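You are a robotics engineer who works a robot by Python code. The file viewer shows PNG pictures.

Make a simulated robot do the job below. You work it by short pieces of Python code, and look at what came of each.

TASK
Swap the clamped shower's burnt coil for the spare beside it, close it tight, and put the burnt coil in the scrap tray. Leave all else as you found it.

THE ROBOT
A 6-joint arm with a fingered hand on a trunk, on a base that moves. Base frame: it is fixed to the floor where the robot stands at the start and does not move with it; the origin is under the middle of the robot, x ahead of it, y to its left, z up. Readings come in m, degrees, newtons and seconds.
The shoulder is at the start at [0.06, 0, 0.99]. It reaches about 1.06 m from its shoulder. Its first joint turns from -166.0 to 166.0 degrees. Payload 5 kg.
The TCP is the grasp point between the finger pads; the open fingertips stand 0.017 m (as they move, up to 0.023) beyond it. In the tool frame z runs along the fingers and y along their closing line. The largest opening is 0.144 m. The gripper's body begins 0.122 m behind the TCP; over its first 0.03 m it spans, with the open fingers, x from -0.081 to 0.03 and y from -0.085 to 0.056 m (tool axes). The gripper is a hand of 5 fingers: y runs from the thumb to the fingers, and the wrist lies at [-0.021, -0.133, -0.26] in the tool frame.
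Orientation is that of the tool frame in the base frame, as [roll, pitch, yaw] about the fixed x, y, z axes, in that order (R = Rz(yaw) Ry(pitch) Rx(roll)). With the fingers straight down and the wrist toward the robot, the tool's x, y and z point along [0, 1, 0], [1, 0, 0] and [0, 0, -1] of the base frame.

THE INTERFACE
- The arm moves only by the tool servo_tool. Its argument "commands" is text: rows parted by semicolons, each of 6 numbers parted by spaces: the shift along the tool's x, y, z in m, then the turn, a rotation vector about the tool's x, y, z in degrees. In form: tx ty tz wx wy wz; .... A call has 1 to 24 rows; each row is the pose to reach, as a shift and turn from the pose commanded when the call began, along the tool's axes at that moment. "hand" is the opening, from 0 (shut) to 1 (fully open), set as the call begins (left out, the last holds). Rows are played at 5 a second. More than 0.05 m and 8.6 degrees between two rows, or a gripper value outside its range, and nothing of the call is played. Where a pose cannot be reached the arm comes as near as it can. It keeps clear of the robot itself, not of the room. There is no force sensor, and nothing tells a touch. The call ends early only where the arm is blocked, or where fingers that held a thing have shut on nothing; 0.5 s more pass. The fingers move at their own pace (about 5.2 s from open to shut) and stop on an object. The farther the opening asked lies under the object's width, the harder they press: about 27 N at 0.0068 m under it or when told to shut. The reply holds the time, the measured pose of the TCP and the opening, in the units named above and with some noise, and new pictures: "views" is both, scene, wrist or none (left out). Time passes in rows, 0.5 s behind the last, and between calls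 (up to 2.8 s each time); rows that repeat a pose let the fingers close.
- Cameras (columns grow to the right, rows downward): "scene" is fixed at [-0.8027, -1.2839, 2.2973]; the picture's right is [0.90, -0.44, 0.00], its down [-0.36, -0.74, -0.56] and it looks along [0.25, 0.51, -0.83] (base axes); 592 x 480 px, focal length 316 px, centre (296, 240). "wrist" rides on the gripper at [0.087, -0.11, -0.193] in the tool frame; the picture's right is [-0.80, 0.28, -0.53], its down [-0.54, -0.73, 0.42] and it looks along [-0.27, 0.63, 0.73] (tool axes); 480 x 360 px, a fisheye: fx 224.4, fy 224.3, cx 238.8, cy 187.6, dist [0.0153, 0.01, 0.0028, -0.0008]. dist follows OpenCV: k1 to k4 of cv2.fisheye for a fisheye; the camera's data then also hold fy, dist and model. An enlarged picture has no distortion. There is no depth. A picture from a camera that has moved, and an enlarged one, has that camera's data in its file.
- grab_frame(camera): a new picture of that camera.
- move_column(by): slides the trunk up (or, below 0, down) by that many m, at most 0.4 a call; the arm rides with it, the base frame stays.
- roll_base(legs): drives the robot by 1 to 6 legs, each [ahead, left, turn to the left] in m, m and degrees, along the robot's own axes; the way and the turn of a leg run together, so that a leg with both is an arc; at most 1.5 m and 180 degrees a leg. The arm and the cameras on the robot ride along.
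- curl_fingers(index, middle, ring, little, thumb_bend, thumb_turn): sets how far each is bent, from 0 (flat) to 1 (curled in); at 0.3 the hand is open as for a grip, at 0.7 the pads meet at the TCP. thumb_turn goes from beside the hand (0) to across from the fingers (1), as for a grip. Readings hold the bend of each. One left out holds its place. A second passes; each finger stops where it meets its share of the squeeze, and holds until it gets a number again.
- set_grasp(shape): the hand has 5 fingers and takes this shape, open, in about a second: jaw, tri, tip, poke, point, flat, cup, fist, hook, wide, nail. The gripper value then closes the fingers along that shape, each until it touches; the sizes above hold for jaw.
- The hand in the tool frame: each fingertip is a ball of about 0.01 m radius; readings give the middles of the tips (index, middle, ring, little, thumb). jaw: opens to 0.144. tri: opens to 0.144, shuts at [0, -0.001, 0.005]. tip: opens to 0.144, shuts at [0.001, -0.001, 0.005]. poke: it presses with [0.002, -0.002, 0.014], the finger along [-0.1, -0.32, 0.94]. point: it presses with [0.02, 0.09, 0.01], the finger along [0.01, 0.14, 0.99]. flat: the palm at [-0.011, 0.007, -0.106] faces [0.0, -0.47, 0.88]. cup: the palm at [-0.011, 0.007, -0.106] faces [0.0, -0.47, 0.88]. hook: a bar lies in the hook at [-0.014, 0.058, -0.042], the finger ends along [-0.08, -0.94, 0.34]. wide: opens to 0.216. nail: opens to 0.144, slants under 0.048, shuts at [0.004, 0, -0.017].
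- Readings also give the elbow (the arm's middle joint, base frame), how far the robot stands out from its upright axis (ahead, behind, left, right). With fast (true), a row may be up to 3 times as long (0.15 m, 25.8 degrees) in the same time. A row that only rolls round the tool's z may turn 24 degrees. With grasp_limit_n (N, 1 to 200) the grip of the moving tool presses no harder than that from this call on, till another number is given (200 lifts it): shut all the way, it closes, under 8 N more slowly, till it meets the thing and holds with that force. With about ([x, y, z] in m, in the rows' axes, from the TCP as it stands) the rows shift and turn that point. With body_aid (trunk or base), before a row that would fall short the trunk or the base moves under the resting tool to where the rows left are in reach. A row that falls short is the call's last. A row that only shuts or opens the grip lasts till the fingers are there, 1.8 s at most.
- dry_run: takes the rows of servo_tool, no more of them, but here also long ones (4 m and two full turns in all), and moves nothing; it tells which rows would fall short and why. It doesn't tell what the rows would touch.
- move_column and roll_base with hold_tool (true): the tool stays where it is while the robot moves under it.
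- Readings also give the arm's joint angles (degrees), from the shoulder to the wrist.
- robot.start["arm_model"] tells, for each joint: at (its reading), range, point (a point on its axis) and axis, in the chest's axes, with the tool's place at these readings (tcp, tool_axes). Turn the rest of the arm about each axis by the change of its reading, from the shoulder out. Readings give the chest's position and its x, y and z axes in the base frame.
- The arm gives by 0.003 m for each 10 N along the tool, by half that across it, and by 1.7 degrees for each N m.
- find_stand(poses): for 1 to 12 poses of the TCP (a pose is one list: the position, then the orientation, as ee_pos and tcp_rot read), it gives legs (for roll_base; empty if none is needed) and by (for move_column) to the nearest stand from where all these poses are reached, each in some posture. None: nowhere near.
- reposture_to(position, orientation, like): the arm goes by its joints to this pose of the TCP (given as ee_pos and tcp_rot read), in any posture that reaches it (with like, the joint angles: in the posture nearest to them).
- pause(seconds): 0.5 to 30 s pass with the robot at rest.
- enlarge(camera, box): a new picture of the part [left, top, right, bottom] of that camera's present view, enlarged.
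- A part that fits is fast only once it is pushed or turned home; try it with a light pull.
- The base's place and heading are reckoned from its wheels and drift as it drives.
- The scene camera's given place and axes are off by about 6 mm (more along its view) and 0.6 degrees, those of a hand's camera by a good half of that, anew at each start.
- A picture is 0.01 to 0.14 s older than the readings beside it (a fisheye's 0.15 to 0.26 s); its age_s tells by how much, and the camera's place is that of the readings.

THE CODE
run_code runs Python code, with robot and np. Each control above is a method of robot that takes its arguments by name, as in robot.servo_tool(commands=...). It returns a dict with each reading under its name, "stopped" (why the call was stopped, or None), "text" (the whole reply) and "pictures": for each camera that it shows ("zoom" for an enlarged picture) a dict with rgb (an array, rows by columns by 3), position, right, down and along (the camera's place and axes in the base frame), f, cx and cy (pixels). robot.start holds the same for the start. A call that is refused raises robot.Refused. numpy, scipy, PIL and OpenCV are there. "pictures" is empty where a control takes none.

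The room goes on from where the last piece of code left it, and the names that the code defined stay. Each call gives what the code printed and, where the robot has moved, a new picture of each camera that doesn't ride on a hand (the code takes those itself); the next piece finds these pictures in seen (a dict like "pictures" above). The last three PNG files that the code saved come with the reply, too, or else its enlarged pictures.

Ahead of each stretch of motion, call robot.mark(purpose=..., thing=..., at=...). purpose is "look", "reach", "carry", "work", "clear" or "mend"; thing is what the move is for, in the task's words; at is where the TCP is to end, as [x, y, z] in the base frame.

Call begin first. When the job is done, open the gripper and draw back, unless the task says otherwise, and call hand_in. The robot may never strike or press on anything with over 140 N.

Request:
begin()

```text
The code runs in /workdir/runs/start0.
clock: 0.0
ee_pos: [0.1372, -0.4349, 1.1366]
tcp_rot: [180.0, 0.0, 90.0]
gripper_width: 0.144
shape: jaw
bend: [0.3, 0.3, 0.3, 0.3, 0.3, 0.97]
fingertips: [[0.0098, 0.081, 0.0044], [-0.0167, 0.0822, 0.0057], [-0.0395, 0.083, 0.0005], [-0.0606, 0.0801, -0.0263], [0.0, -0.084, 0.0025]]
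joint angles: [97.1, 1.9, 0.0, 85.9, -3.1, 118.4, -134.3]
elbow: [0.0554, -0.0488, 1.3423]
trunk travel left (down, up): [-0.399, 0.191]
robot x, y, heading: [-0.003, 0.0054, 0.2]
stands out: [0.319, 0.319, 0.319, 0.524]
chest position: [-0.0009, -0.0002, 0.9896]
chest axes: [[1.0, 0.0, 0.0004], [0.0, 1.0, 0.0007], [-0.0004, -0.0007, 1.0]]
at 0 s; pictures: scene
```

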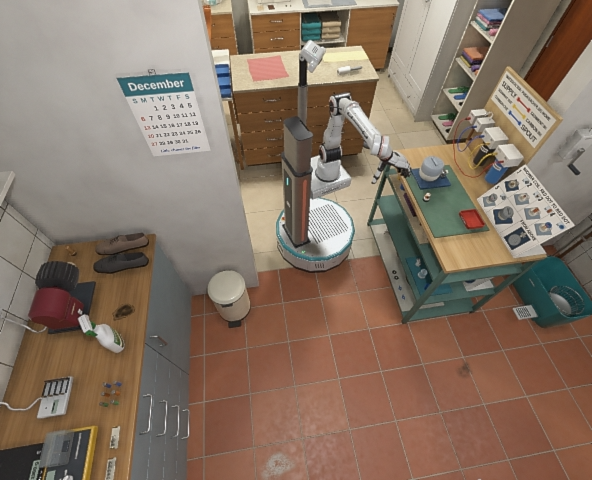

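```python
from PIL import Image
import json
def save(p,name,scale=1):
    im=Image.fromarray(np.asarray(p['rgb']).astype(np.uint8))
    if scale!=1: im=im.resize((int(im.width*scale),int(im.height*scale)),Image.LANCZOS)
    im.save(name)
print(robot.start.keys())
print(robot.start['arm_model'])
for i,b in enumerate([[370,90,590,280],[400,140,490,230],[475,160,580,260]]):
    r=robot.enlarge(camera='scene',box=b)
    p=r['pictures']['zoom']; print({k:v for k,v in p.items() if k!='rgb'},p['rgb'].shape)
    save(p,f'z{i}.png')
```

```text
dict_keys(['stopped', 'text', 'clock', 'ee_pos', 'tcp_rot', 'gripper_width', 'shape', 'bend', 'fingertips', 'joint angles', 'elbow', 'trunk travel left (down, up)', 'robot x, y, heading', 'stands out', 'chest position', 'chest axes', 'pictures', 'arm_model'])
{'at': [97.11, 1.87, 0.0, 85.85, -3.06, 118.36, -134.27], 'range': [[-164.0, 164.0], [-84.0, 118.0], [0.0, 0.0], [2.0, 147.0], [-164.0, 164.0], [-164.0, 164.0], [-172.0, 172.0]], 'point': [[0.0603, 0.0006, -0.1714], [0.0604, 0.0007, 0.0002], [0.06, -0.0026, 0.1063], [0.0543, -0.0493, 0.3525], [0.0382, -0.1779, 0.397], [0.0037, -0.4545, 0.4083], [0.0458, -0.4546, 0.3523]], 'axis': [[-0.0004, -0.0007, -1.0], [0.9923, -0.1238, -0.0003], [0.0, 0.0, 0.0], [0.9923, -0.1238, -0.0003], [-0.1237, -0.9915, 0.0405], [0.796, -0.6048, -0.0262], [0.6015, -0.0008, -0.7989]], 'slides': [False, False, False, False, False, False, False], 'tcp': [0.137, -0.4334, 0.148], 'tool_axes': [[0.0004, 1.0, -0.0007], [1.0, -0.0004, -0.0004], [-0.0004, -0.0007, -1.0]]}
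{'position': array([-0.8027, -1.2839,  2.2973]), 'right': array([ 0.8998, -0.4362,  0.    ]), 'down': array([-0.3608, -0.7443, -0.562 ]), 'along': array([ 0.2451,  0.5057, -0.8272]), 'f': 797.4, 'cx': -155.8, 'cy': 378.9, 'age_s': 0.099} (480, 592, 3)
{'position': array([-0.8027, -1.2839,  2.2973]), 'right': array([ 0.8998, -0.4362,  0.    ]), 'down': array([-0.3608, -0.7443, -0.562 ]), 'along': array([ 0.2451,  0.5057, -0.8272]), 'f': 1683.4, 'cx': -498.7, 'cy': 533.3, 'age_s': 0.099} (480, 592, 3)
{'position': array([-0.8027, -1.2839,  2.2973]), 'right': array([ 0.8998, -0.4362,  0.    ]), 'down': array([-0.3608, -0.7443, -0.562 ]), 'along': array([ 0.2451,  0.5057, -0.8272]), 'f': 1515.0, 'cx': -815.2, 'cy': 384.0, 'age_s': 0.099} (480, 592, 3)
at 0 s; pictures: z0.png, z1.png, z2.png
```

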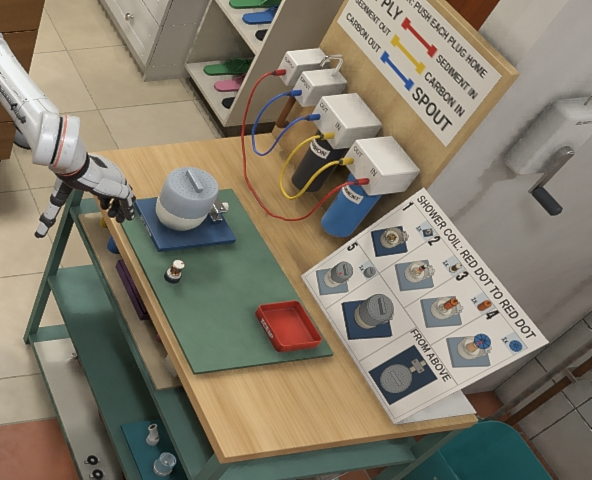

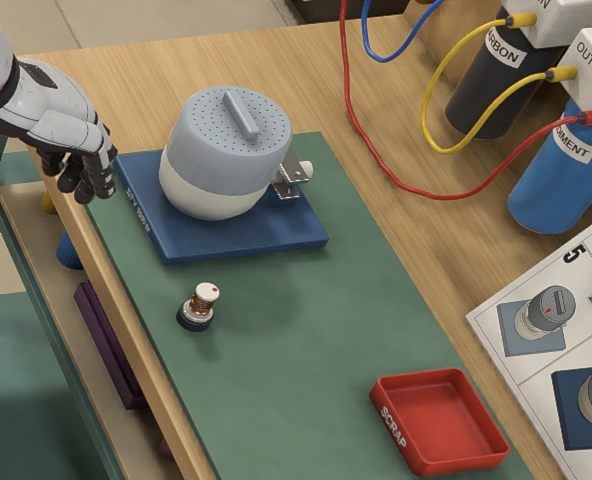

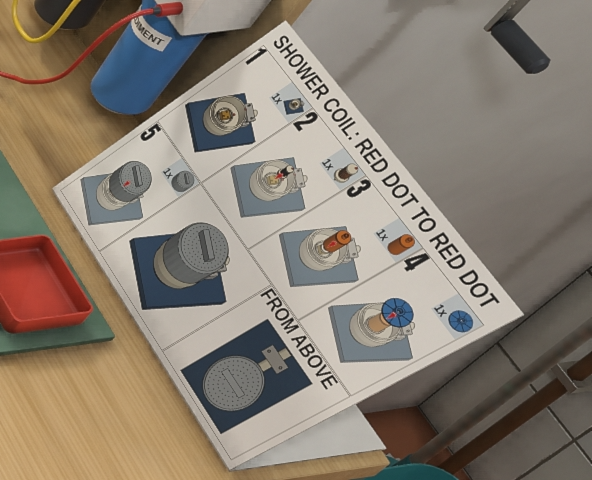

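```python
import cv2
def zoom(cam,box):
    return robot.enlarge(camera=cam,box=box)['pictures']['zoom']
p=zoom('scene',[477,163,577,259])
im=np.asarray(p['rgb']).astype(np.uint8)
print(p['f'],p['cx'],p['cy'])
def fromzoom(uv,f,cx,cy): return ((uv[0]-cx)/f,(uv[1]-cy)/f)
cs=[fromzoom(u,1515,-815.2,384) for u in [(286,20),(524,314),(230,470),(54,188)]]
def rect(p,cs,W,H):
    src=np.float32([[c[0]*p['f']+p['cx'],c[1]*p['f']+p['cy']] for c in cs])
    M=cv2.getPerspectiveTransform(src,np.float32([[0,0],[W,0],[W,H],[0,H]]))
    return cv2.warpPerspective(np.asarray(p['rgb']).astype(np.uint8),M,(W,H),flags=cv2.INTER_CUBIC), cv2.warpPerspective(np.ones(p['rgb'].shape[:2],np.float32),M,(W,H))
acc=0;w=0
for b in [[490,163,540,203],[510,180,560,220],[530,200,580,240],[477,185,527,225],[490,205,540,245],[500,220,550,260]]:
    q=zoom('scene',b)
    a,m=rect(q,cs,1500,1100); m=(m>0.999)*1.0
    acc=acc+a*m[...,None]; w=w+m
out=(acc/np.maximum(w,1e-3)[...,None]).astype(np.uint8)
Image.fromarray(out).save('sheet.png')
```

```text
1578.2 -859.0 385.0
at 0 s; pictures: sheet.png
```

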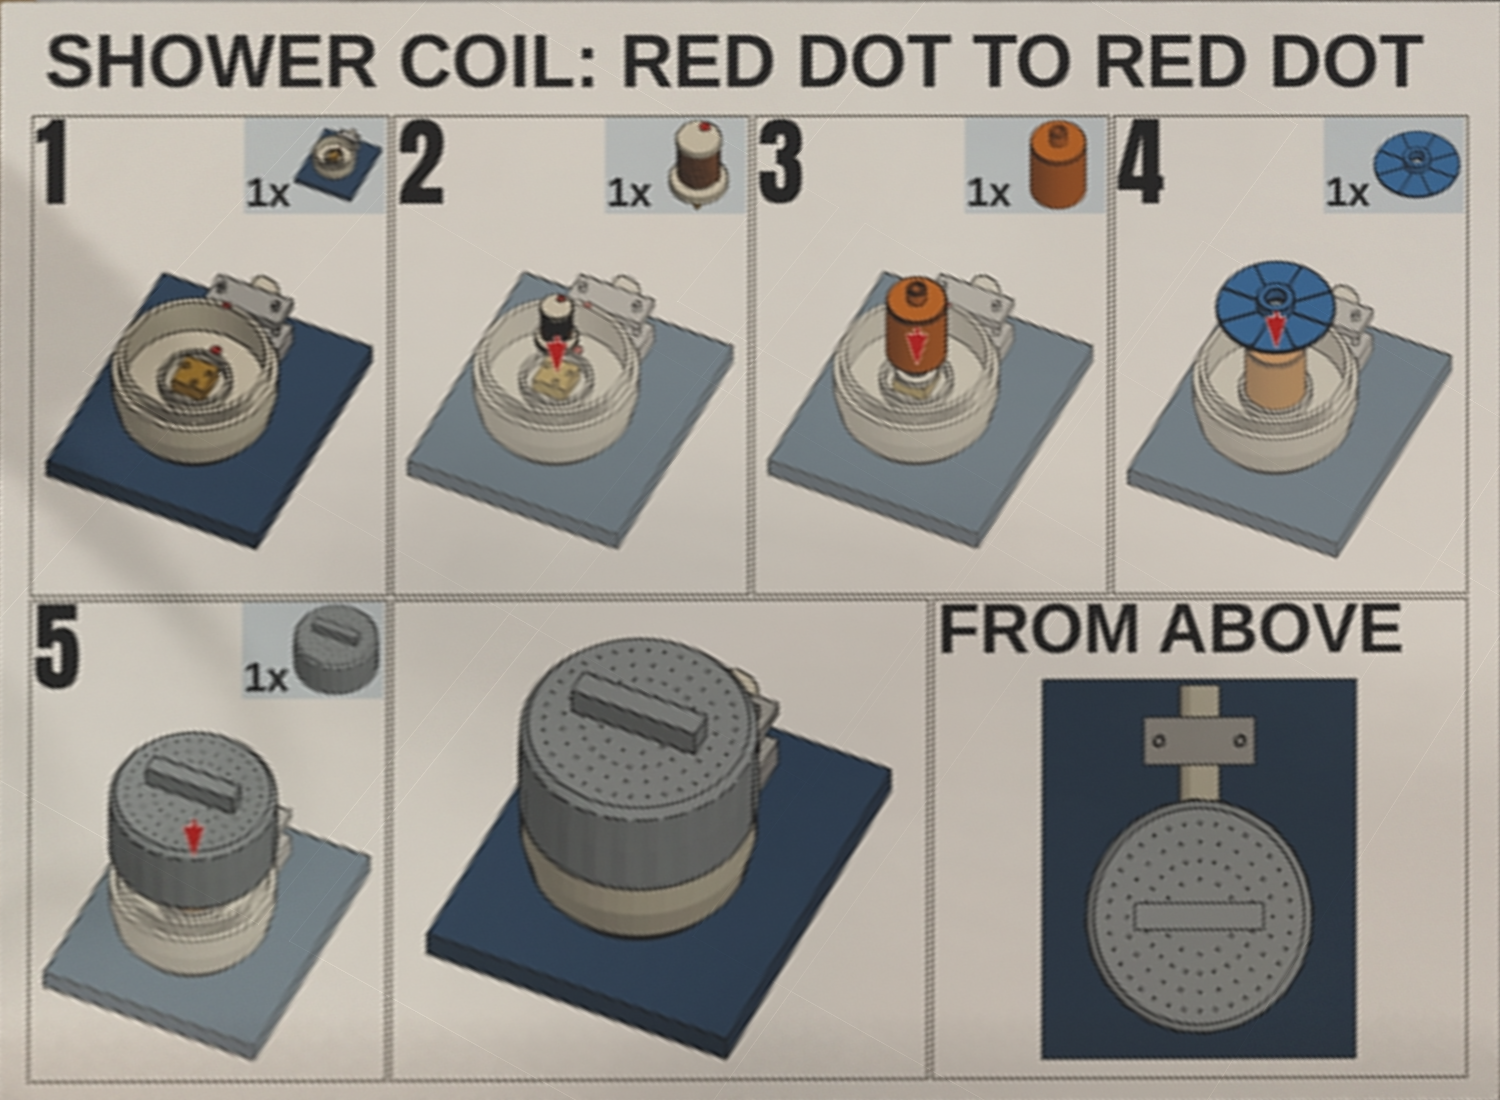

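```python
p=zoom('scene',[405,148,459,192]); save(p,'a.png',2); ZA=p
p=zoom('scene',[415,184,439,208]); save(p,'b.png'); ZB=p
r=robot.grab_frame(camera='wrist'); p=r['pictures']['wrist']; save(p,'w.png',2)
print({k:v for k,v in p.items() if k!='rgb'})
print(r['text'])
```

```text
{'position': array([ 0.0278, -0.3482,  1.3308]), 'right': array([ 0.2843, -0.7965,  0.5336]), 'down': array([-0.7256, -0.5425, -0.4233]), 'along': array([ 0.6267, -0.2669, -0.7322]), 'f': 224.4, 'cx': 238.8, 'cy': 187.6, 'fy': 224.3, 'dist': array([ 0.0153,  0.01  ,  0.0028, -0.0008]), 'model': 'fisheye', 'age_s': 0.192}
taken
at 0 s; pictures: a.png, b.png, w.png
```

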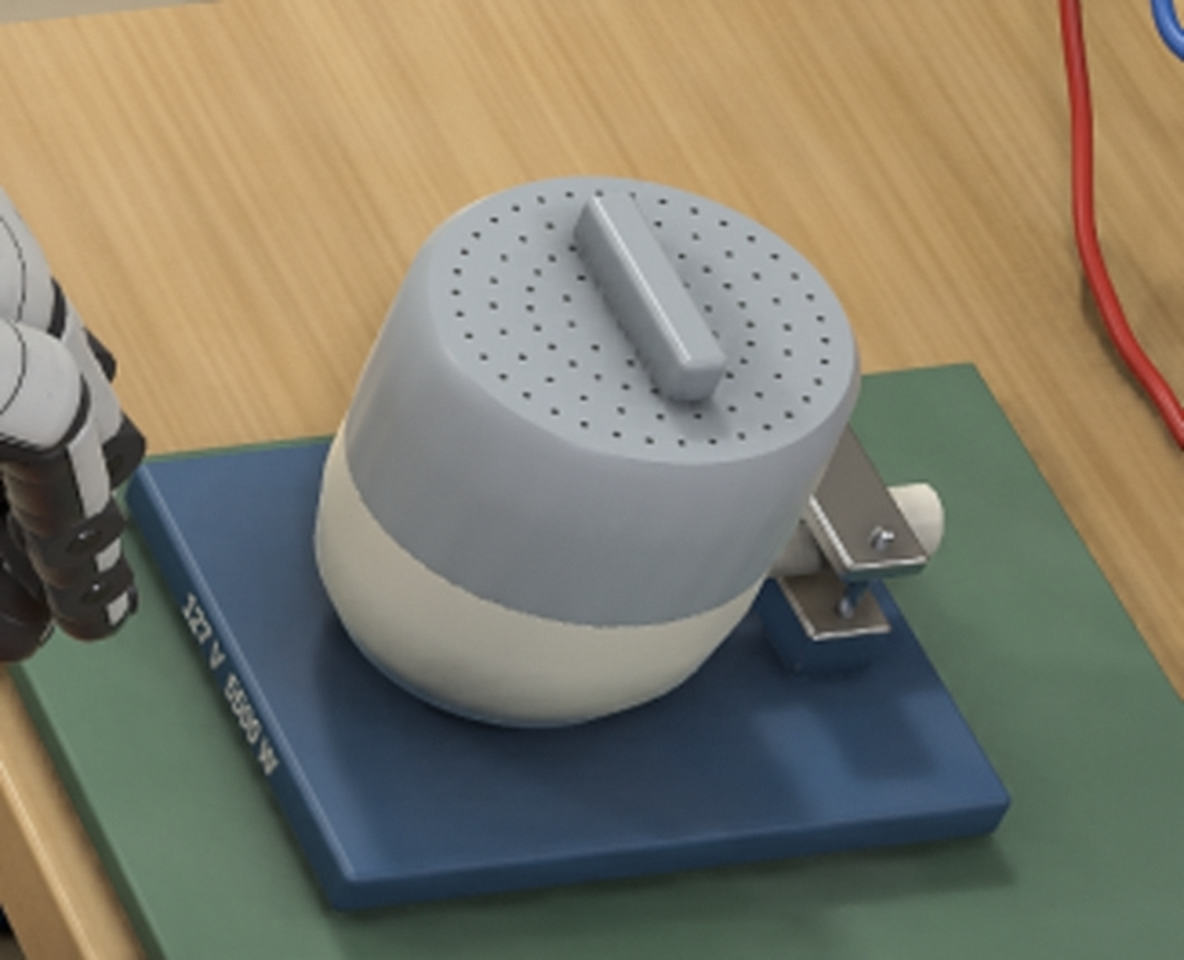

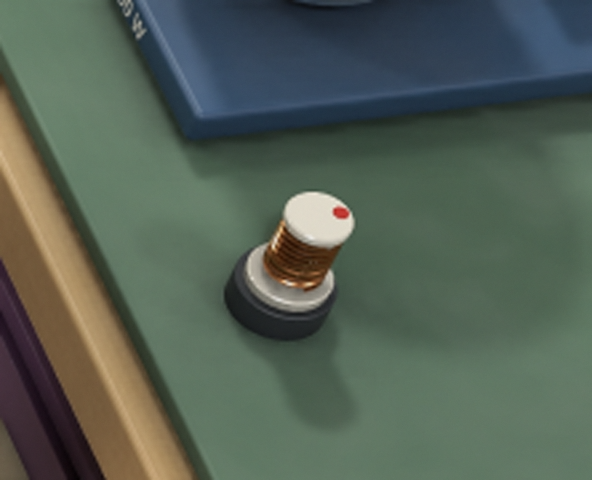

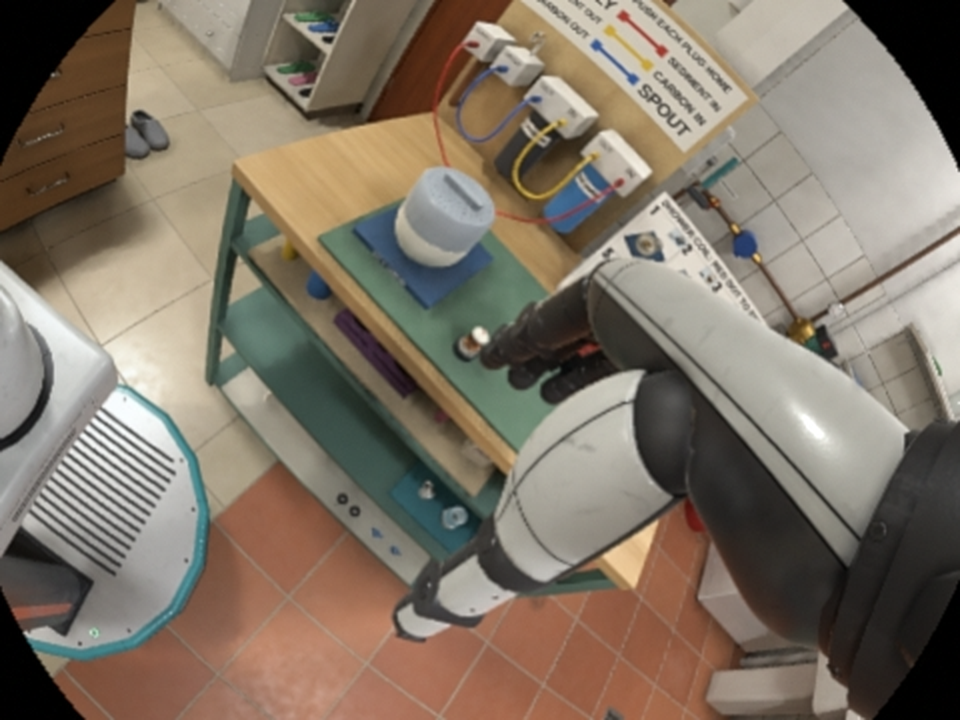

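```python
W0=p
WA=zoom('wrist',[150,70,280,190]); save(WA,'wa.png',2); print({k:v for k,v in WA.items() if k!='rgb'},WA['rgb'].shape)
ZC=zoom('scene',[385,140,505,245]); save(ZC,'c.png',2)
```

```text
{'position': array([ 0.0278, -0.3482,  1.3308]), 'right': array([ 0.2843, -0.7965,  0.5336]), 'down': array([-0.7256, -0.5425, -0.4233]), 'along': array([ 0.6267, -0.2669, -0.7322]), 'f': 723.9, 'cx': 332.3, 'cy': 455.9, 'age_s': 0.192} (480, 480, 3)
at 0 s; pictures: wa.png, c.png
```

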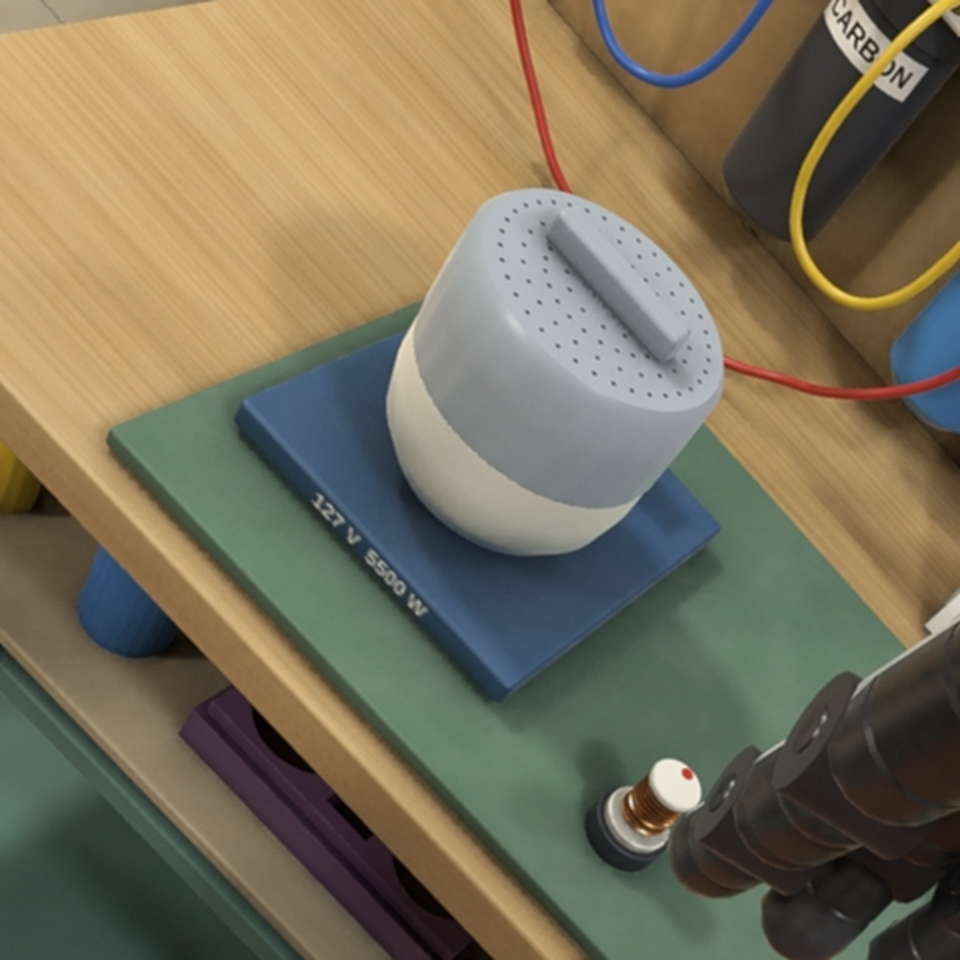

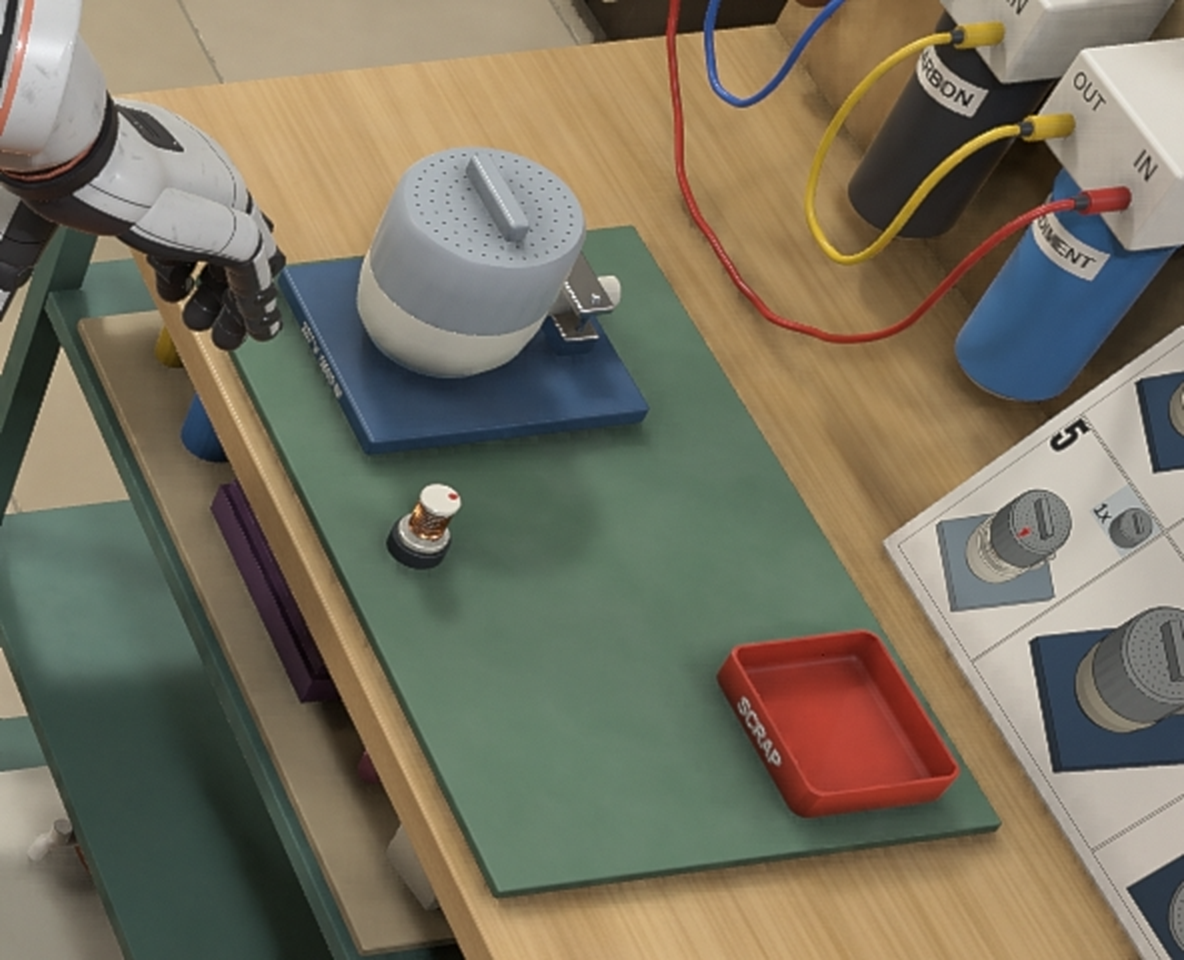

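```python
from scipy.spatial.transform import Rotation as Rot
from scipy.optimize import least_squares
np.set_printoptions(precision=4,suppress=True,linewidth=150)
def ray(p,uv,s=1):
    u=(uv[0]+0.5)/s-0.5; v=(uv[1]+0.5)/s-0.5
    d=p['along']+p['right']*(u-p['cx'])/p['f']+p['down']*(v-p['cy'])/p['f']
    return np.array(p['position']),d/np.linalg.norm(d)
def tri(*rs):
    A=0;b=0
    for o,d in rs:
        M=np.eye(3)-np.outer(d,d);A=A+M;b=b+M@o
    x=np.linalg.solve(A,b)
    return x,[round(float(np.linalg.norm(np.cross(x-o,d))),4) for o,d in rs]
def onz(r,z):
    o,d=r; return o+d*(z-o[2])/d[2]
def proj(p,X,s=1):
    d=np.asarray(X)-p['position']; z=d@p['along']
    return np.stack([(p['cx']+p['f']*(d@p['right'])/z+0.5)*s-0.5,(p['cy']+p['f']*(d@p['down'])/z+0.5)*s-0.5],-1)
pts={'plate FR top':((349,880),(507,689)),'plate BR top':((1009,797),(720,526)),'plate FL top':((141,463),(243,402)),
'barL near':((594,198),(561,214)),'barR near':((687,367),(678,342)),'barR far':((724,358),(690,331))}
for k,(a,b) in pts.items(): print(k,tri(ray(ZA,a,2),ray(WA,b,2)))
print('dot',tri(ray(ZB,(341,213)),ray(WA,(687,774),2)))
print('coil top',tri(ray(ZB,(319,217)),ray(WA,(676,783),2)))
```

```text
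plate FR top (array([ 0.4675, -0.4079,  0.8814]), [0.0008, 0.0008])
plate BR top (array([ 0.6566, -0.4629,  0.8793]), [0.0014, 0.0014])
plate FL top (array([ 0.5106, -0.2535,  0.8877]), [0.0022, 0.0022])
barL near (array([ 0.5679, -0.3176,  1.014 ]), [0.003, 0.003])
barR near (array([ 0.5462, -0.3815,  1.0154]), [0.0021, 0.0021])
barR far (array([ 0.5571, -0.3834,  1.0159]), [0.0021, 0.0021])
dot (array([ 0.4583, -0.4877,  0.9111]), [0.0004, 0.0004])
coil top (array([ 0.4509, -0.485 ,  0.91  ]), [0.0003, 0.0003])
at 0 s; pictures: none, as the robot has not moved
```

```python
AM=robot.start['arm_model']
q0=np.array(AM['at']); PT=np.array(AM['point']); AX=np.array(AM['axis']); RG=np.array(AM['range'])
T0R=np.array(AM['tool_axes']).T; T0p=np.array(AM['tcp'])
IDX=[0,1,3,4,5,6]
def fk(q):
    R=np.eye(3);t=np.zeros(3)
    for i in IDX:
        Ri=Rot.from_rotvec(AX[i]/np.linalg.norm(AX[i])*np.radians(q[i]-q0[i])).as_matrix()
        t=t+R@(PT[i]-Ri@PT[i]); R=R@Ri
    return R@T0p+t,R@T0R
def ik(p,R,qs,chest=np.array([0,0,0.9896])):
    def f(x):
        q=np.zeros(7);q[IDX]=x
        a,b=fk(q)
        return np.r_[(a+chest-p),0.3*Rot.from_matrix(b@R.T).as_rotvec()]
    s=least_squares(f,np.clip(np.array(qs)[IDX],RG[IDX,0]+.01,RG[IDX,1]-.01),bounds=(RG[IDX,0],RG[IDX,1]),x_scale=50,xtol=1e-9)
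    q=np.zeros(7);q[IDX]=s.x
    return q,np.linalg.norm(s.fun)
def Rd(yaw): return Rot.from_euler('xyz',[180,0,yaw],degrees=True).as_matrix()
for ch in [0.9896,1.15]:
  print('chest',ch)
  for sgn in [1,-1]:
    q=q0.copy()
    for yaw in 60+sgn*np.arange(0,200,15):
        q,e=ik(np.array([0.56,-0.352,0.98]),Rd(yaw),q,np.array([0,0,ch]))
        print(yaw,q.round(0),round(e,4))
        if e>0.002: break
for k,uv in {'matFR':(497,890),'matBR':(1000,824),'matBL':(634,226)}.items(): print(k,onz(ray(ZC,uv,2),0.866))
print('matFL',onz(ray(WA,(108,433),2),0.868))
for uv in [(735,645),(872,630),(960,775),(812,797)]: print('tray',onz(ray(ZC,uv,2),0.895))
```

```text
chest 0.9896
60 [ 39.   7.   0. 102.  -1.  40. -26.] 0.0
75 [ 43.   9.   0.  99.  13.  48. -55.] 0.0
90 [ 46.  13.   0.  94.  18.  59. -78.] 0.0
105 [ 47.  18.   0.  87.  18.  72. -97.] 0.0
120 [  48.   24.    0.   79.   13.   86. -114.] 0.0
135 [  48.   31.    0.   70.    6.  101. -129.] 0.0
150 [  47.   37.    0.   59.   -4.  116. -146.] 0.0
165 [  45.   45.    0.   47.  -17.  135. -166.] 0.0
180 [  42.   42.    0.   52.  -20.  132. -172.] 0.0424
60 [ 39.   7.   0. 102.  -1.  40. -26.] 0.0
45 [ 35.   6.   0. 103. -21.  40.   6.] 0.0
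30 [ 31.   7.   0. 102. -39.  48.  32.] 0.0
15 [ 27.  10.   0.  99. -51.  59.  50.] 0.0
0 [ 25.  14.   0.  93. -59.  72.  61.] 0.0
-15 [ 23.  19.   0.  86. -64.  87.  68.] 0.0
-30 [ 22.  25.   0.  78. -68. 101.  72.] 0.0
-45 [ 23.  31.   0.  69. -73. 117.  75.] 0.0
-60 [ 24.  38.   0.  58. -80. 134.  74.] 0.0
-75 [ 26.  45.   0.  46. -93. 157.  66.] 0.0
-90 [ 28.  46.   0.  46. -93. 164.  73.] 0.0188
chest 1.15
60 [ 39.  17.   0. 113.  19.  16. -34.] 0.0
75 [ 43.  20.   0. 110.  38.  27. -72.] 0.0
90 [ 46.  23.   0. 105.  39.  40. -93.] 0.0
105 [  47.   27.    0.   98.   33.   54. -108.] 0.0
120 [  48.   32.    0.   90.   26.   68. -121.] 0.0
135 [  48.   38.    0.   81.   17.   81. -134.] 0.0
150 [  47.   43.    0.   72.    7.   95. -147.] 0.0
165 [  45.   49.    0.   63.   -3.  109. -161.] 0.0
180 [  42.   51.    0.   58.  -13.  116. -172.] 0.0178
60 [ 39.  17.   0. 113.  19.  16. -34.] 0.0
45 [ 35.  17.   0. 114. -29.  16.  28.] 0.0
30 [ 31.  18.   0. 113. -54.  27.  62.] 0.0
15 [ 27.  20.   0. 109. -61.  41.  76.] 0.0
0 [ 25.  23.   0. 104. -63.  54.  84.] 0.0
-15 [ 23.  28.   0.  97. -63.  68.  89.] 0.0
-30 [ 22.  33.   0.  89. -63.  82.  93.] 0.0
-45 [ 23.  38.   0.  81. -63.  95.  96.] 0.0
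-60 [ 24.  44.   0.  71. -64. 108.  98.] 0.0
-75 [ 26.  49.   0.  62. -65. 121. 101.] 0.0
-90 [ 28.  55.   0.  53. -67. 134. 103.] 0.0
-105 [ 30.  59.   0.  44. -69. 147. 105.] 0.0
-120 [ 33.  63.   0.  38. -71. 158. 108.] 0.0
-135 [ 35.  64.   0.  35. -64. 160. 120.] 0.0
matFR [ 0.3166 -0.7259  0.866 ]
matBR [ 0.6263 -0.8214  0.866 ]
matBL [ 0.7851 -0.3109  0.866 ]
matFL [ 0.4675 -0.221   0.868 ]
tray [ 0.5513 -0.6543  0.895 ]
tray [ 0.6374 -0.6825  0.895 ]
tray [ 0.6029 -0.7926  0.895 ]
tray [ 0.5102 -0.7661  0.895 ]
at 0 s; pictures: none, as the robot has not moved
```

```python
def fray(p,uv,s=1):
    u=(uv[0]+0.5)/s-0.5; v=(uv[1]+0.5)/s-0.5
    K=np.array([[p['f'],0,p['cx']],[0,p['fy'],p['cy']],[0,0,1]])
    x=cv2.fisheye.undistortPoints(np.array([[[u,v]]],float),K,np.array(p['dist'],float))[0,0]
    d=p['along']+p['right']*x[0]+p['down']*x[1]
    return np.array(p['position']),d/np.linalg.norm(d)
def fproj(p,X):
    d=np.asarray(X)-p['position']; c=np.array([d@p['right'],d@p['down'],d@p['along']])
    r=np.hypot(c[0],c[1]); th=np.arctan2(r,c[2]); k=p['dist']
    td=th*(1+k[0]*th**2+k[1]*th**4+k[2]*th**6+k[3]*th**8)
    return np.array([p['cx']+p['f']*td*c[0]/r,p['cy']+p['fy']*td*c[1]/r])
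Z0=dict(ZA,f=797.4,cx=-155.8,cy=378.9)
for k,a,b in [('red plug',(281,72),(472,45)),('blue plug',(297,93),(502,69)),('blue2',(316,117),(537,99)),('red2',(365,181),(621,182))]:
    print(k,tri(ray(Z0,a),fray(W0,b,2)))
def holes(p,thr=25,k=15,amin=2,amax=400):
    g=cv2.cvtColor(np.asarray(p['rgb']).astype(np.uint8),cv2.COLOR_RGB2GRAY)
    bh=cv2.morphologyEx(g,cv2.MORPH_BLACKHAT,cv2.getStructuringElement(cv2.MORPH_ELLIPSE,(k,k))).astype(float)
    n,l,st,c=cv2.connectedComponentsWithStats((bh>thr).astype(np.uint8))
    out=[]
    for i in range(1,n):
        if amin<=st[i,4]<=amax and max(st[i,2],st[i,3])<k:
            ys,xs=np.nonzero(l==i); w=bh[ys,xs]-thr*0.8
            out.append([(xs*w).sum()/w.sum(),(ys*w).sum()/w.sum()])
    return np.array(out)
WB=zoom('wrist',[198,76,254,132]); ZD=zoom('scene',[418,152,448,176])
for P,n in [(WB,'a.png'),(ZD,'b.png')]:
    h=holes(P); im=cv2.resize(np.asarray(P['rgb']).astype(np.uint8),None,fx=2,fy=2,interpolation=cv2.INTER_CUBIC)
    for i,x in enumerate(h): cv2.circle(im,(int(x[0]*2+1),int(x[1]*2+1)),8,(255,0,0),1)
    Image.fromarray(im).save(n); print(len(h))
```

```text
red plug (array([ 0.956 , -0.1769,  1.0687]), [0.0042, 0.0042])
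blue plug (array([ 0.93  , -0.2583,  1.0703]), [0.0029, 0.0029])
blue2 (array([ 0.9018, -0.349 ,  1.0723]), [0.0026, 0.0026])
red2 (array([ 0.8355, -0.5643,  1.0736]), [0.0021, 0.0021])
89
106
at 0 s; pictures: a.png, b.png
```

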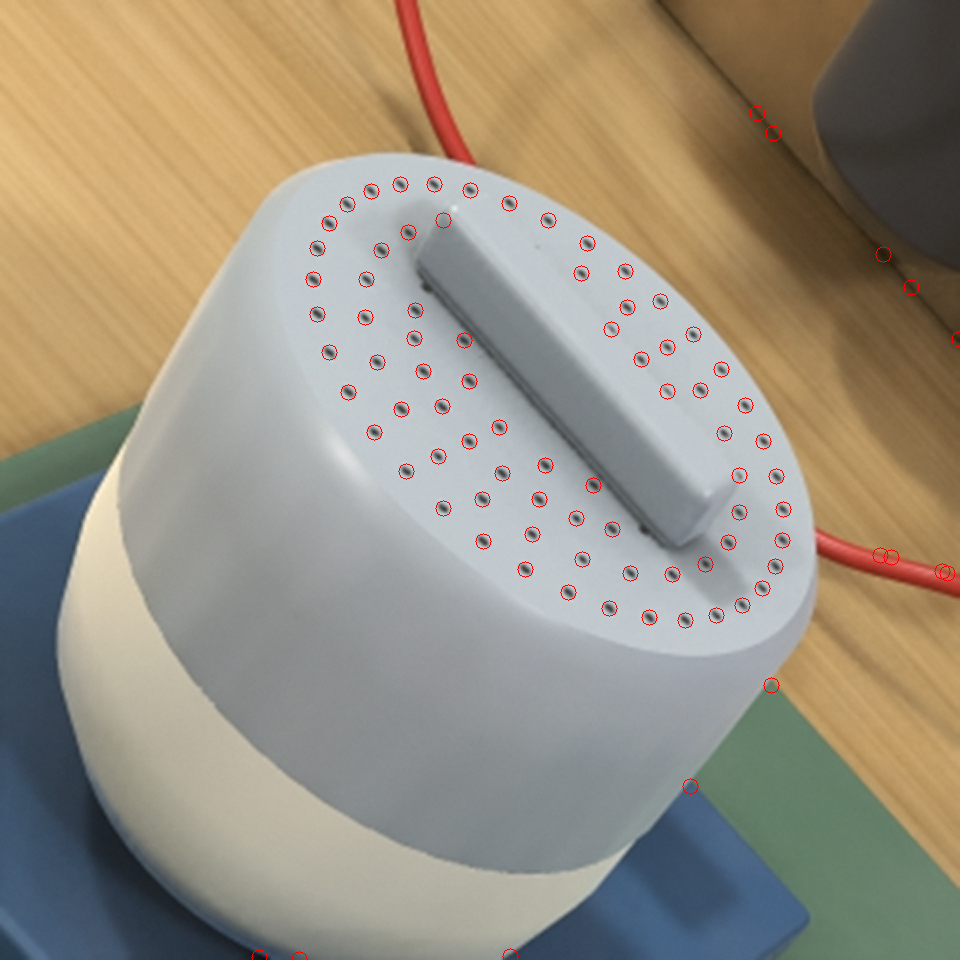

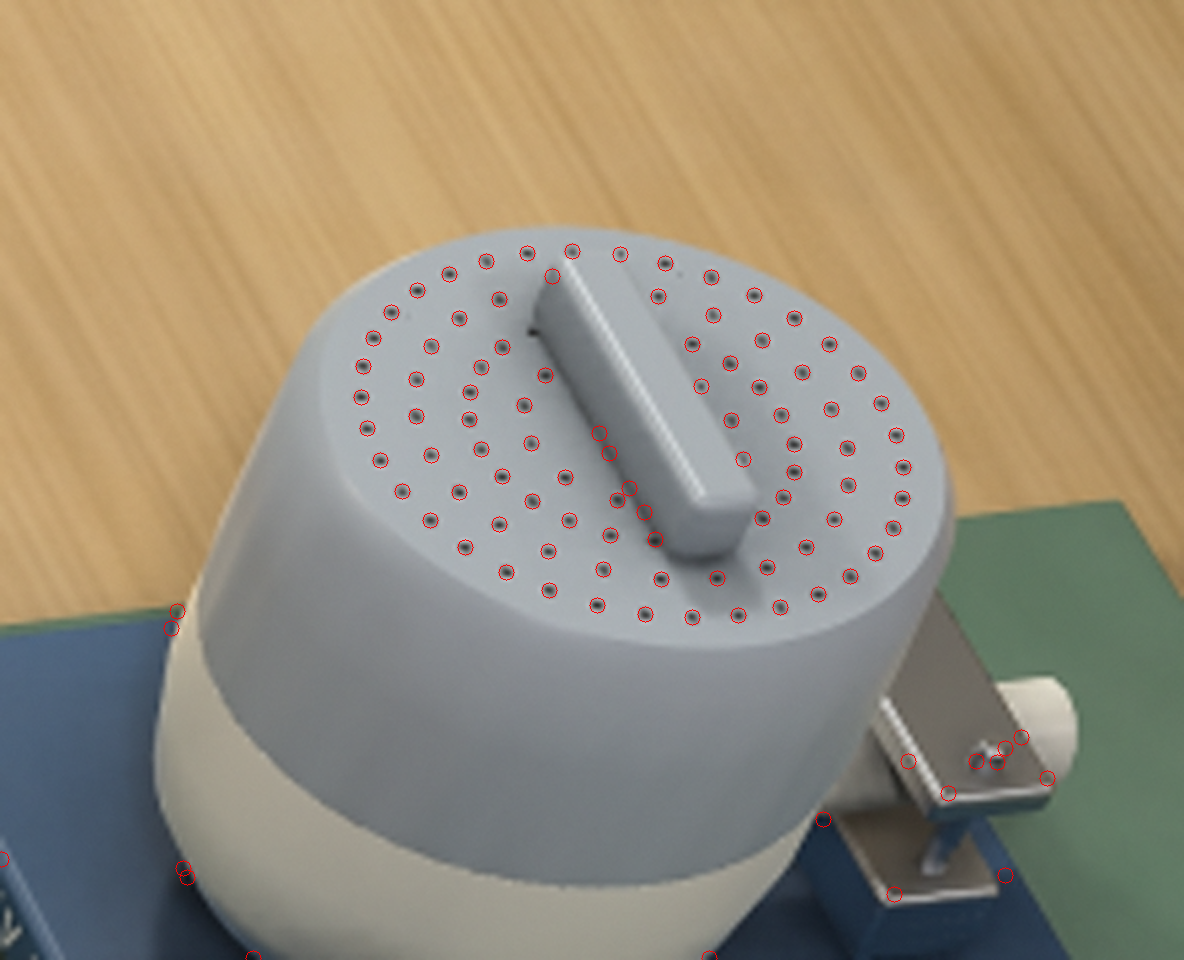

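```python
def ring(P,z,c0,r0=None,thr=25,k=15):
    h=holes(P,thr=thr,k=k); X=np.array([onz(ray(P,x),z)[:2] for x in h])
    m=np.linalg.norm(X-c0,axis=1)<0.08; h=h[m];X=X[m]
    best=None; rng=np.random.default_rng(0)
    for _ in range(1500):
        a=X[rng.choice(len(X),3,replace=False)]
        try: s=np.linalg.solve(np.c_[2*a,np.ones(3)],(a**2).sum(1))
        except: continue
        r=np.sqrt(s[2]+s[0]**2+s[1]**2)
        if not 0.045<r<0.058: continue
        inl=abs(np.linalg.norm(X-s[:2],axis=1)-r)<0.0009
        if best is None or inl.sum()>best.sum(): best=inl
    a=X[best]; s=np.linalg.lstsq(np.c_[2*a,np.ones(len(a))],(a**2).sum(1),rcond=None)[0]
    r=np.sqrt(s[2]+s[0]**2+s[1]**2)
    ang=np.degrees(np.arctan2(*(a-s[:2]).T[::-1]))
    return s[:2],r,h[best],ang
for z in [0.995,1.0,1.005]:
    for P in [WB,ZD]:
        c,r,h,ang=ring(P,z,np.array([0.56,-0.352])); print(z,c,round(r,4),len(h),np.sort(ang)[:4])
def circ(c,r,z,n=90):
    a=np.linspace(0,2*np.pi,n); return np.c_[c[0]+r*np.cos(a),c[1]+r*np.sin(a),np.full(n,z)]
def overlay(P,curves,name,s=2):
    im=cv2.resize(np.asarray(P['rgb']).astype(np.uint8),None,fx=s,fy=s,interpolation=cv2.INTER_CUBIC)
    for X in curves:
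        for u in np.atleast_2d(proj(P,X,s)): cv2.circle(im,(int(round(u[0])),int(round(u[1]))),1,(255,0,255),-1)
    Image.fromarray(im).save(name)
c,r,h,ang=ring(WB,1.0,np.array([0.56,-0.352]))
def fitrz(P,uvs,c,s=2,r0=0.06,z0=0.94):
    f=lambda x:[np.linalg.norm(onz(ray(P,u,s),x[1])[:2]-c)-x[0] for u in uvs]
    o=least_squares(f,[r0,z0]); return o.x,o.fun
print(fitrz(WB,[(118,490),(160,620),(260,735),(400,832),(540,874),(615,860)],c))
overlay(WB,[circ(c,0.056,1.0),circ(c,0.06,0.995),circ(c,0.062,0.945)],'a.png')
```

```text
0.995 [ 0.5689 -0.3513] 0.0487 36 [-176.6706 -166.6989 -156.5456 -146.7815]
0.995 [ 0.5725 -0.3437] 0.0495 36 [-176.8883 -166.9645 -156.5832 -146.9526]
1.0 [ 0.5608 -0.3512] 0.048 36 [-176.6706 -166.6989 -156.5456 -146.7815]
1.0 [ 0.5672 -0.3473] 0.0493 36 [-176.8883 -166.9645 -156.5832 -146.9526]
1.005 [ 0.5528 -0.3512] 0.0473 36 [-176.6706 -166.6989 -156.5456 -146.7815]
1.005 [ 0.5619 -0.3509] 0.0492 36 [-176.8883 -166.9645 -156.5832 -146.9526]
(array([0.0619, 0.9489]), array([-0.0006,  0.0005, -0.0006, -0.0001,  0.0009, -0.    ]))
at 0 s; pictures: a.png
```

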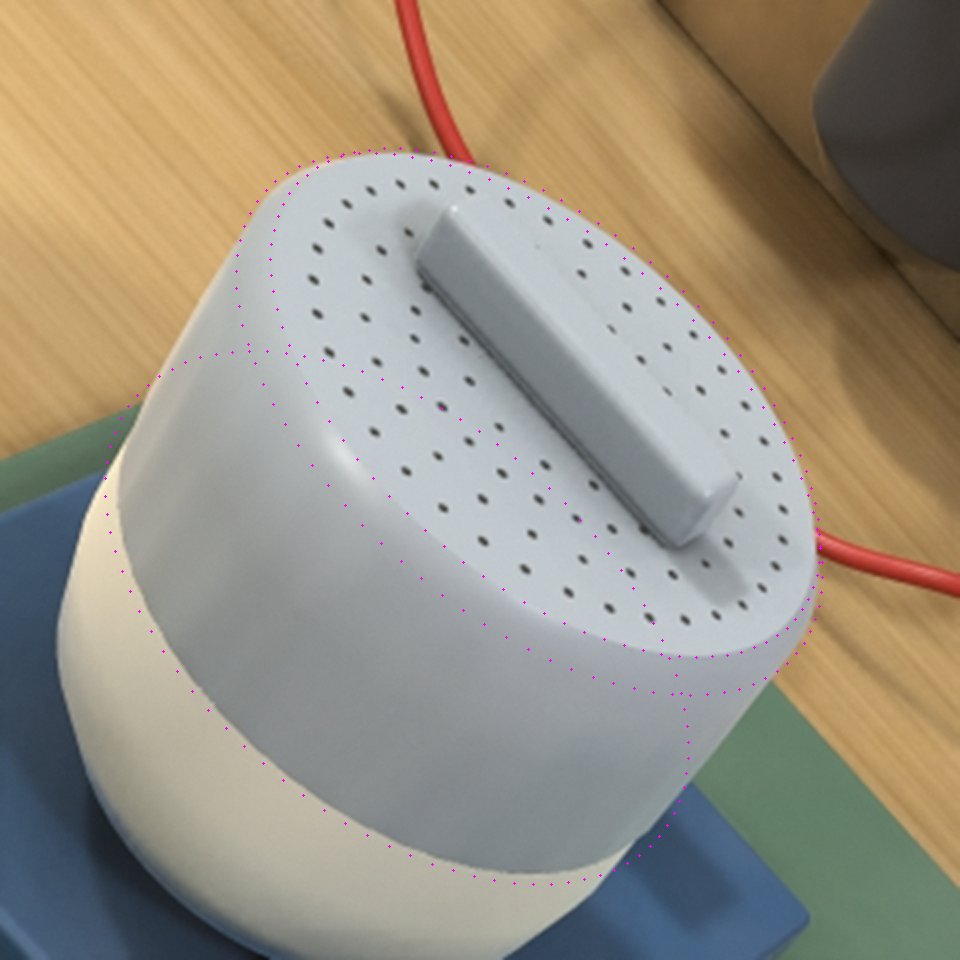

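```python
CMD={'p':np.array(robot.start['ee_pos']),'R':Rd(90)}
LAST={'r':robot.start}
def meas(r): return np.array(r['ee_pos']),Rot.from_euler('xyz',r['tcp_rot'],degrees=True).as_matrix()
def rep(r):
    LAST['r']=r
    p,R=meas(r)
    print('t',r['clock'],'pos',p,'rot',r['tcp_rot'],'w',r['gripper_width'],'| err mm',((p-CMD['p'])*1000).round(1),'deg',np.degrees(Rot.from_matrix(R@CMD['R'].T).as_rotvec()).round(2),'stopped',r['stopped'])
def rows_of(poses):
    rows=[]
    for p,R in poses:
        t=CMD['R'].T@(p-CMD['p']); w=np.degrees(Rot.from_matrix(CMD['R'].T@R).as_rotvec())
        if rows:
            n=np.linalg.norm(w)
            if n>1e-6:
                w2=w*(n-360)/n
                if np.linalg.norm(w2-rows[-1][3:])<np.linalg.norm(w-rows[-1][3:]): w=w2
        rows.append(np.r_[t,w])
    return '; '.join(' '.join(f'{x:.5f}' for x in r) for r in rows)
def play(poses,**kw):
    r=None
    for i in range(0,len(poses),24):
        ch=poses[i:i+24]
        r=robot.servo_tool(commands=rows_of(ch),**kw)
        CMD['p'],CMD['R']=np.array(ch[-1][0],float),ch[-1][1]
        rep(r)
        if r['stopped']:
            print(r['text']); CMD['p'],CMD['R']=meas(r); break
    return r
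def path(wps,step=0.035,ang=8.0,start=None,ease=True):
    out=[];p0,R0=start or (CMD['p'],CMD['R'])
    for w in wps:
        p1=np.array(w[0],float);R1=R0 if w[1] is None else (Rd(w[1]) if np.isscalar(w[1]) else w[1])
        st=w[2] if len(w)>2 else step
        rv=Rot.from_matrix(R1@R0.T).as_rotvec()
        n=max(1,int(np.ceil(max(np.linalg.norm(p1-p0)/st,np.degrees(np.linalg.norm(rv))/ang)-1e-6)))
        for k in range(1,n+1): out.append((p0+(p1-p0)*k/n,Rot.from_rotvec(rv*k/n).as_matrix()@R0))
        p0,R0=p1,R1
    return out
def go(*wps,step=0.035,ang=8.0,**kw): return play(path(wps,step,ang),**kw)
def wrist(name=None):
    p=robot.grab_frame(camera='wrist')['pictures']['wrist']
    if name: save(p,name,2)
    return p
def wz(X,rad,name=None):
    w=wrist(); u=fproj(w,X); h=max(12,w['f']*rad/np.linalg.norm(np.array(X)-w['position']))
    b=[int(max(0,u[0]-h)),int(max(0,u[1]-h)),int(min(480,u[0]+h)),int(min(360,u[1]+h))]
    p=zoom('wrist',b)
    if name: save(p,name,2)
    return p
SC=robot.start['pictures']['scene']
def sz(X,rad,name=None):
    u=proj(SC,X); h=SC['f']*rad/((np.array(X)-SC['position'])@SC['along'])
    p=zoom('scene',[int(u[0]-h*1.23),int(u[1]-h),int(u[0]+h*1.23),int(u[1]+h)])
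    if name: save(p,name,2)
    return p
robot.mark(purpose='reach',thing='shower cap',at=[0.57,-0.35,0.975])
r=robot.set_grasp(shape='tri'); print(r['text'])
r=go(([0.48,-0.37,1.10],10))
wrist('w.png'); W1=wz([0.57,-0.35,0.99],0.08,'a.png')
```

```text
clock: 0.9
ee_pos: [0.137, -0.4348, 1.1369]
tcp_rot: [179.9, -0.1, 89.9]
gripper_width: 0.1434
shape: tri
bend: [0.3, 0.3, 0.94, 0.93, 0.31, 0.97]
fingertips: [[0.0127, 0.0808, 0.0046], [-0.0135, 0.0822, 0.0063], [-0.0366, -0.0102, -0.0765], [-0.0521, -0.013, -0.0808], [0.0, -0.084, 0.0025]]
joint angles: [97.1, 1.9, 0.0, 85.8, -3.0, 118.4, -134.3]
elbow: [0.0554, -0.0488, 1.3423]
trunk travel left (down, up): [-0.399, 0.191]
robot x, y, heading: [-0.003, 0.0054, 0.2]
stands out: [0.319, 0.319, 0.319, 0.524]
chest position: [-0.0009, -0.0002, 0.9896]
chest axes: [[1.0, 0.0, 0.0004], [0.0, 1.0, 0.0007], [-0.0004, -0.0007, 1.0]]
t 4.2 pos [ 0.4778 -0.371   1.1013] rot [179.7, 0.0, 10.2] w 0.1433 | err mm [-2.2 -1.   1.3] deg [-0.3  -0.05  0.2 ] stopped None
at 4 s; pictures: scene, w.png, a.png
```

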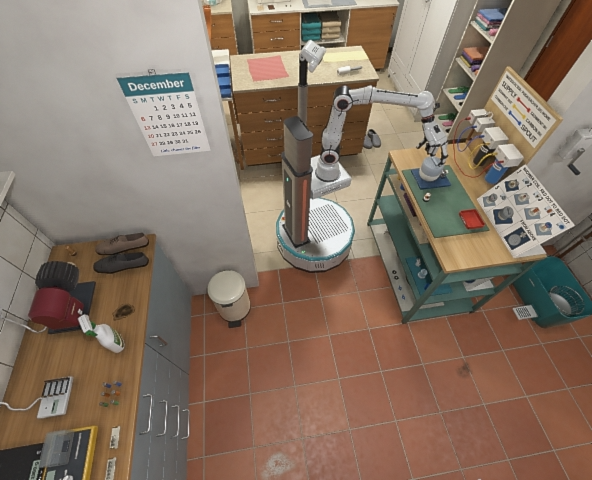

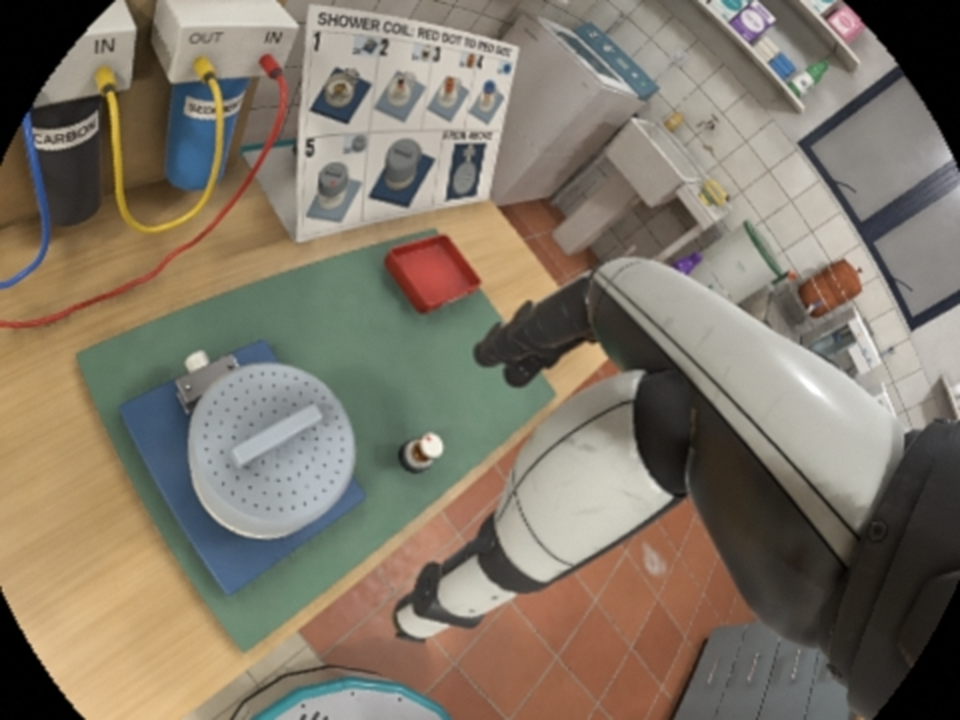

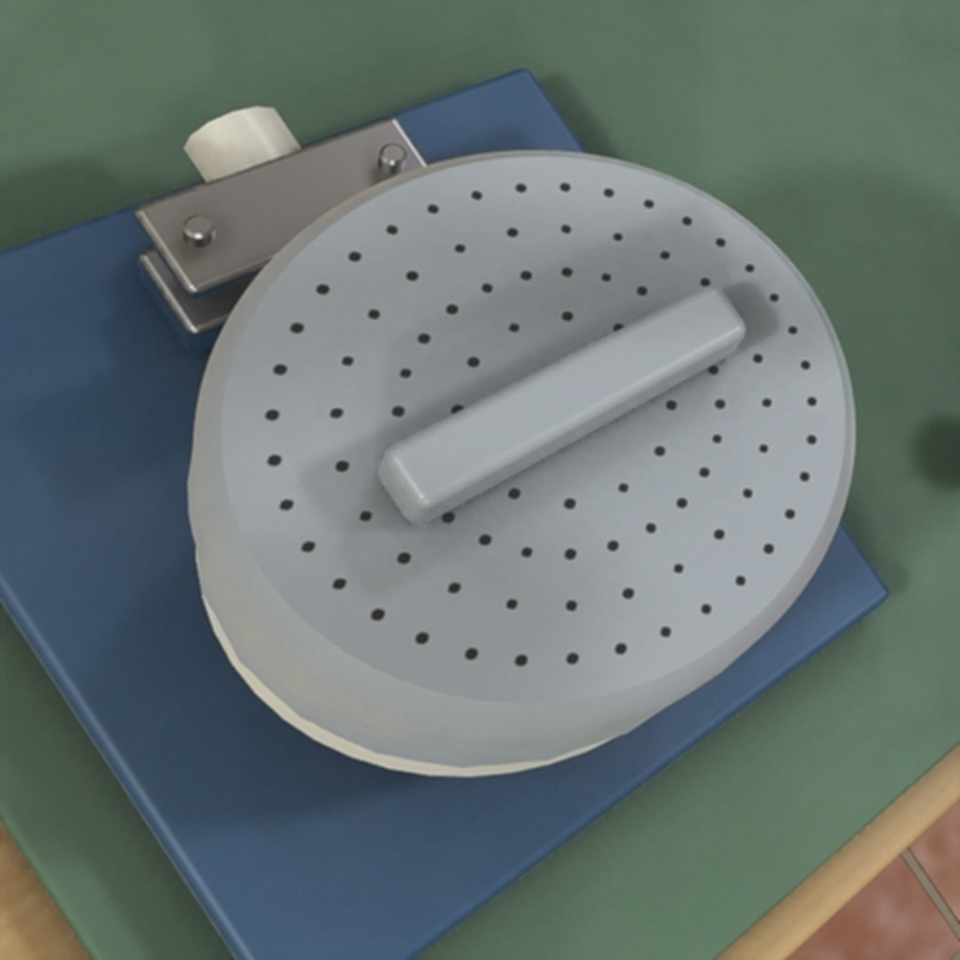

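```python
for z in [0.99,0.995,1.0]:
    for P in [WB,W1]:
        c,r,h,ang=ring(P,z,np.array([0.565,-0.352])); print(z,c,round(r,4),len(h),np.sort(ang)[:3])
W1c=wz([0.455,-0.485,0.89],0.045,'a.png')
W1t=wz([0.55,-0.55,0.87],0.3,'b.png')
W1s=zoom('wrist',[145,15,215,70]); save(W1s,'c.png',2)
```

```text
0.99 [ 0.5769 -0.3513] 0.0494 36 [-176.6706 -166.6989 -156.5456]
0.99 [ 0.5744 -0.3546] 0.0497 36 [-176.7577 -166.8218 -156.6598]
0.995 [ 0.5689 -0.3513] 0.0487 36 [-176.6706 -166.6989 -156.5456]
0.995 [ 0.5739 -0.3528] 0.0489 36 [-176.7577 -166.8218 -156.6598]
1.0 [ 0.5608 -0.3512] 0.048 36 [-176.6706 -166.6989 -156.5456]
1.0 [ 0.5734 -0.3511] 0.0481 36 [-176.7577 -166.8218 -156.6598]
at 4 s; pictures: a.png, b.png, c.png
```

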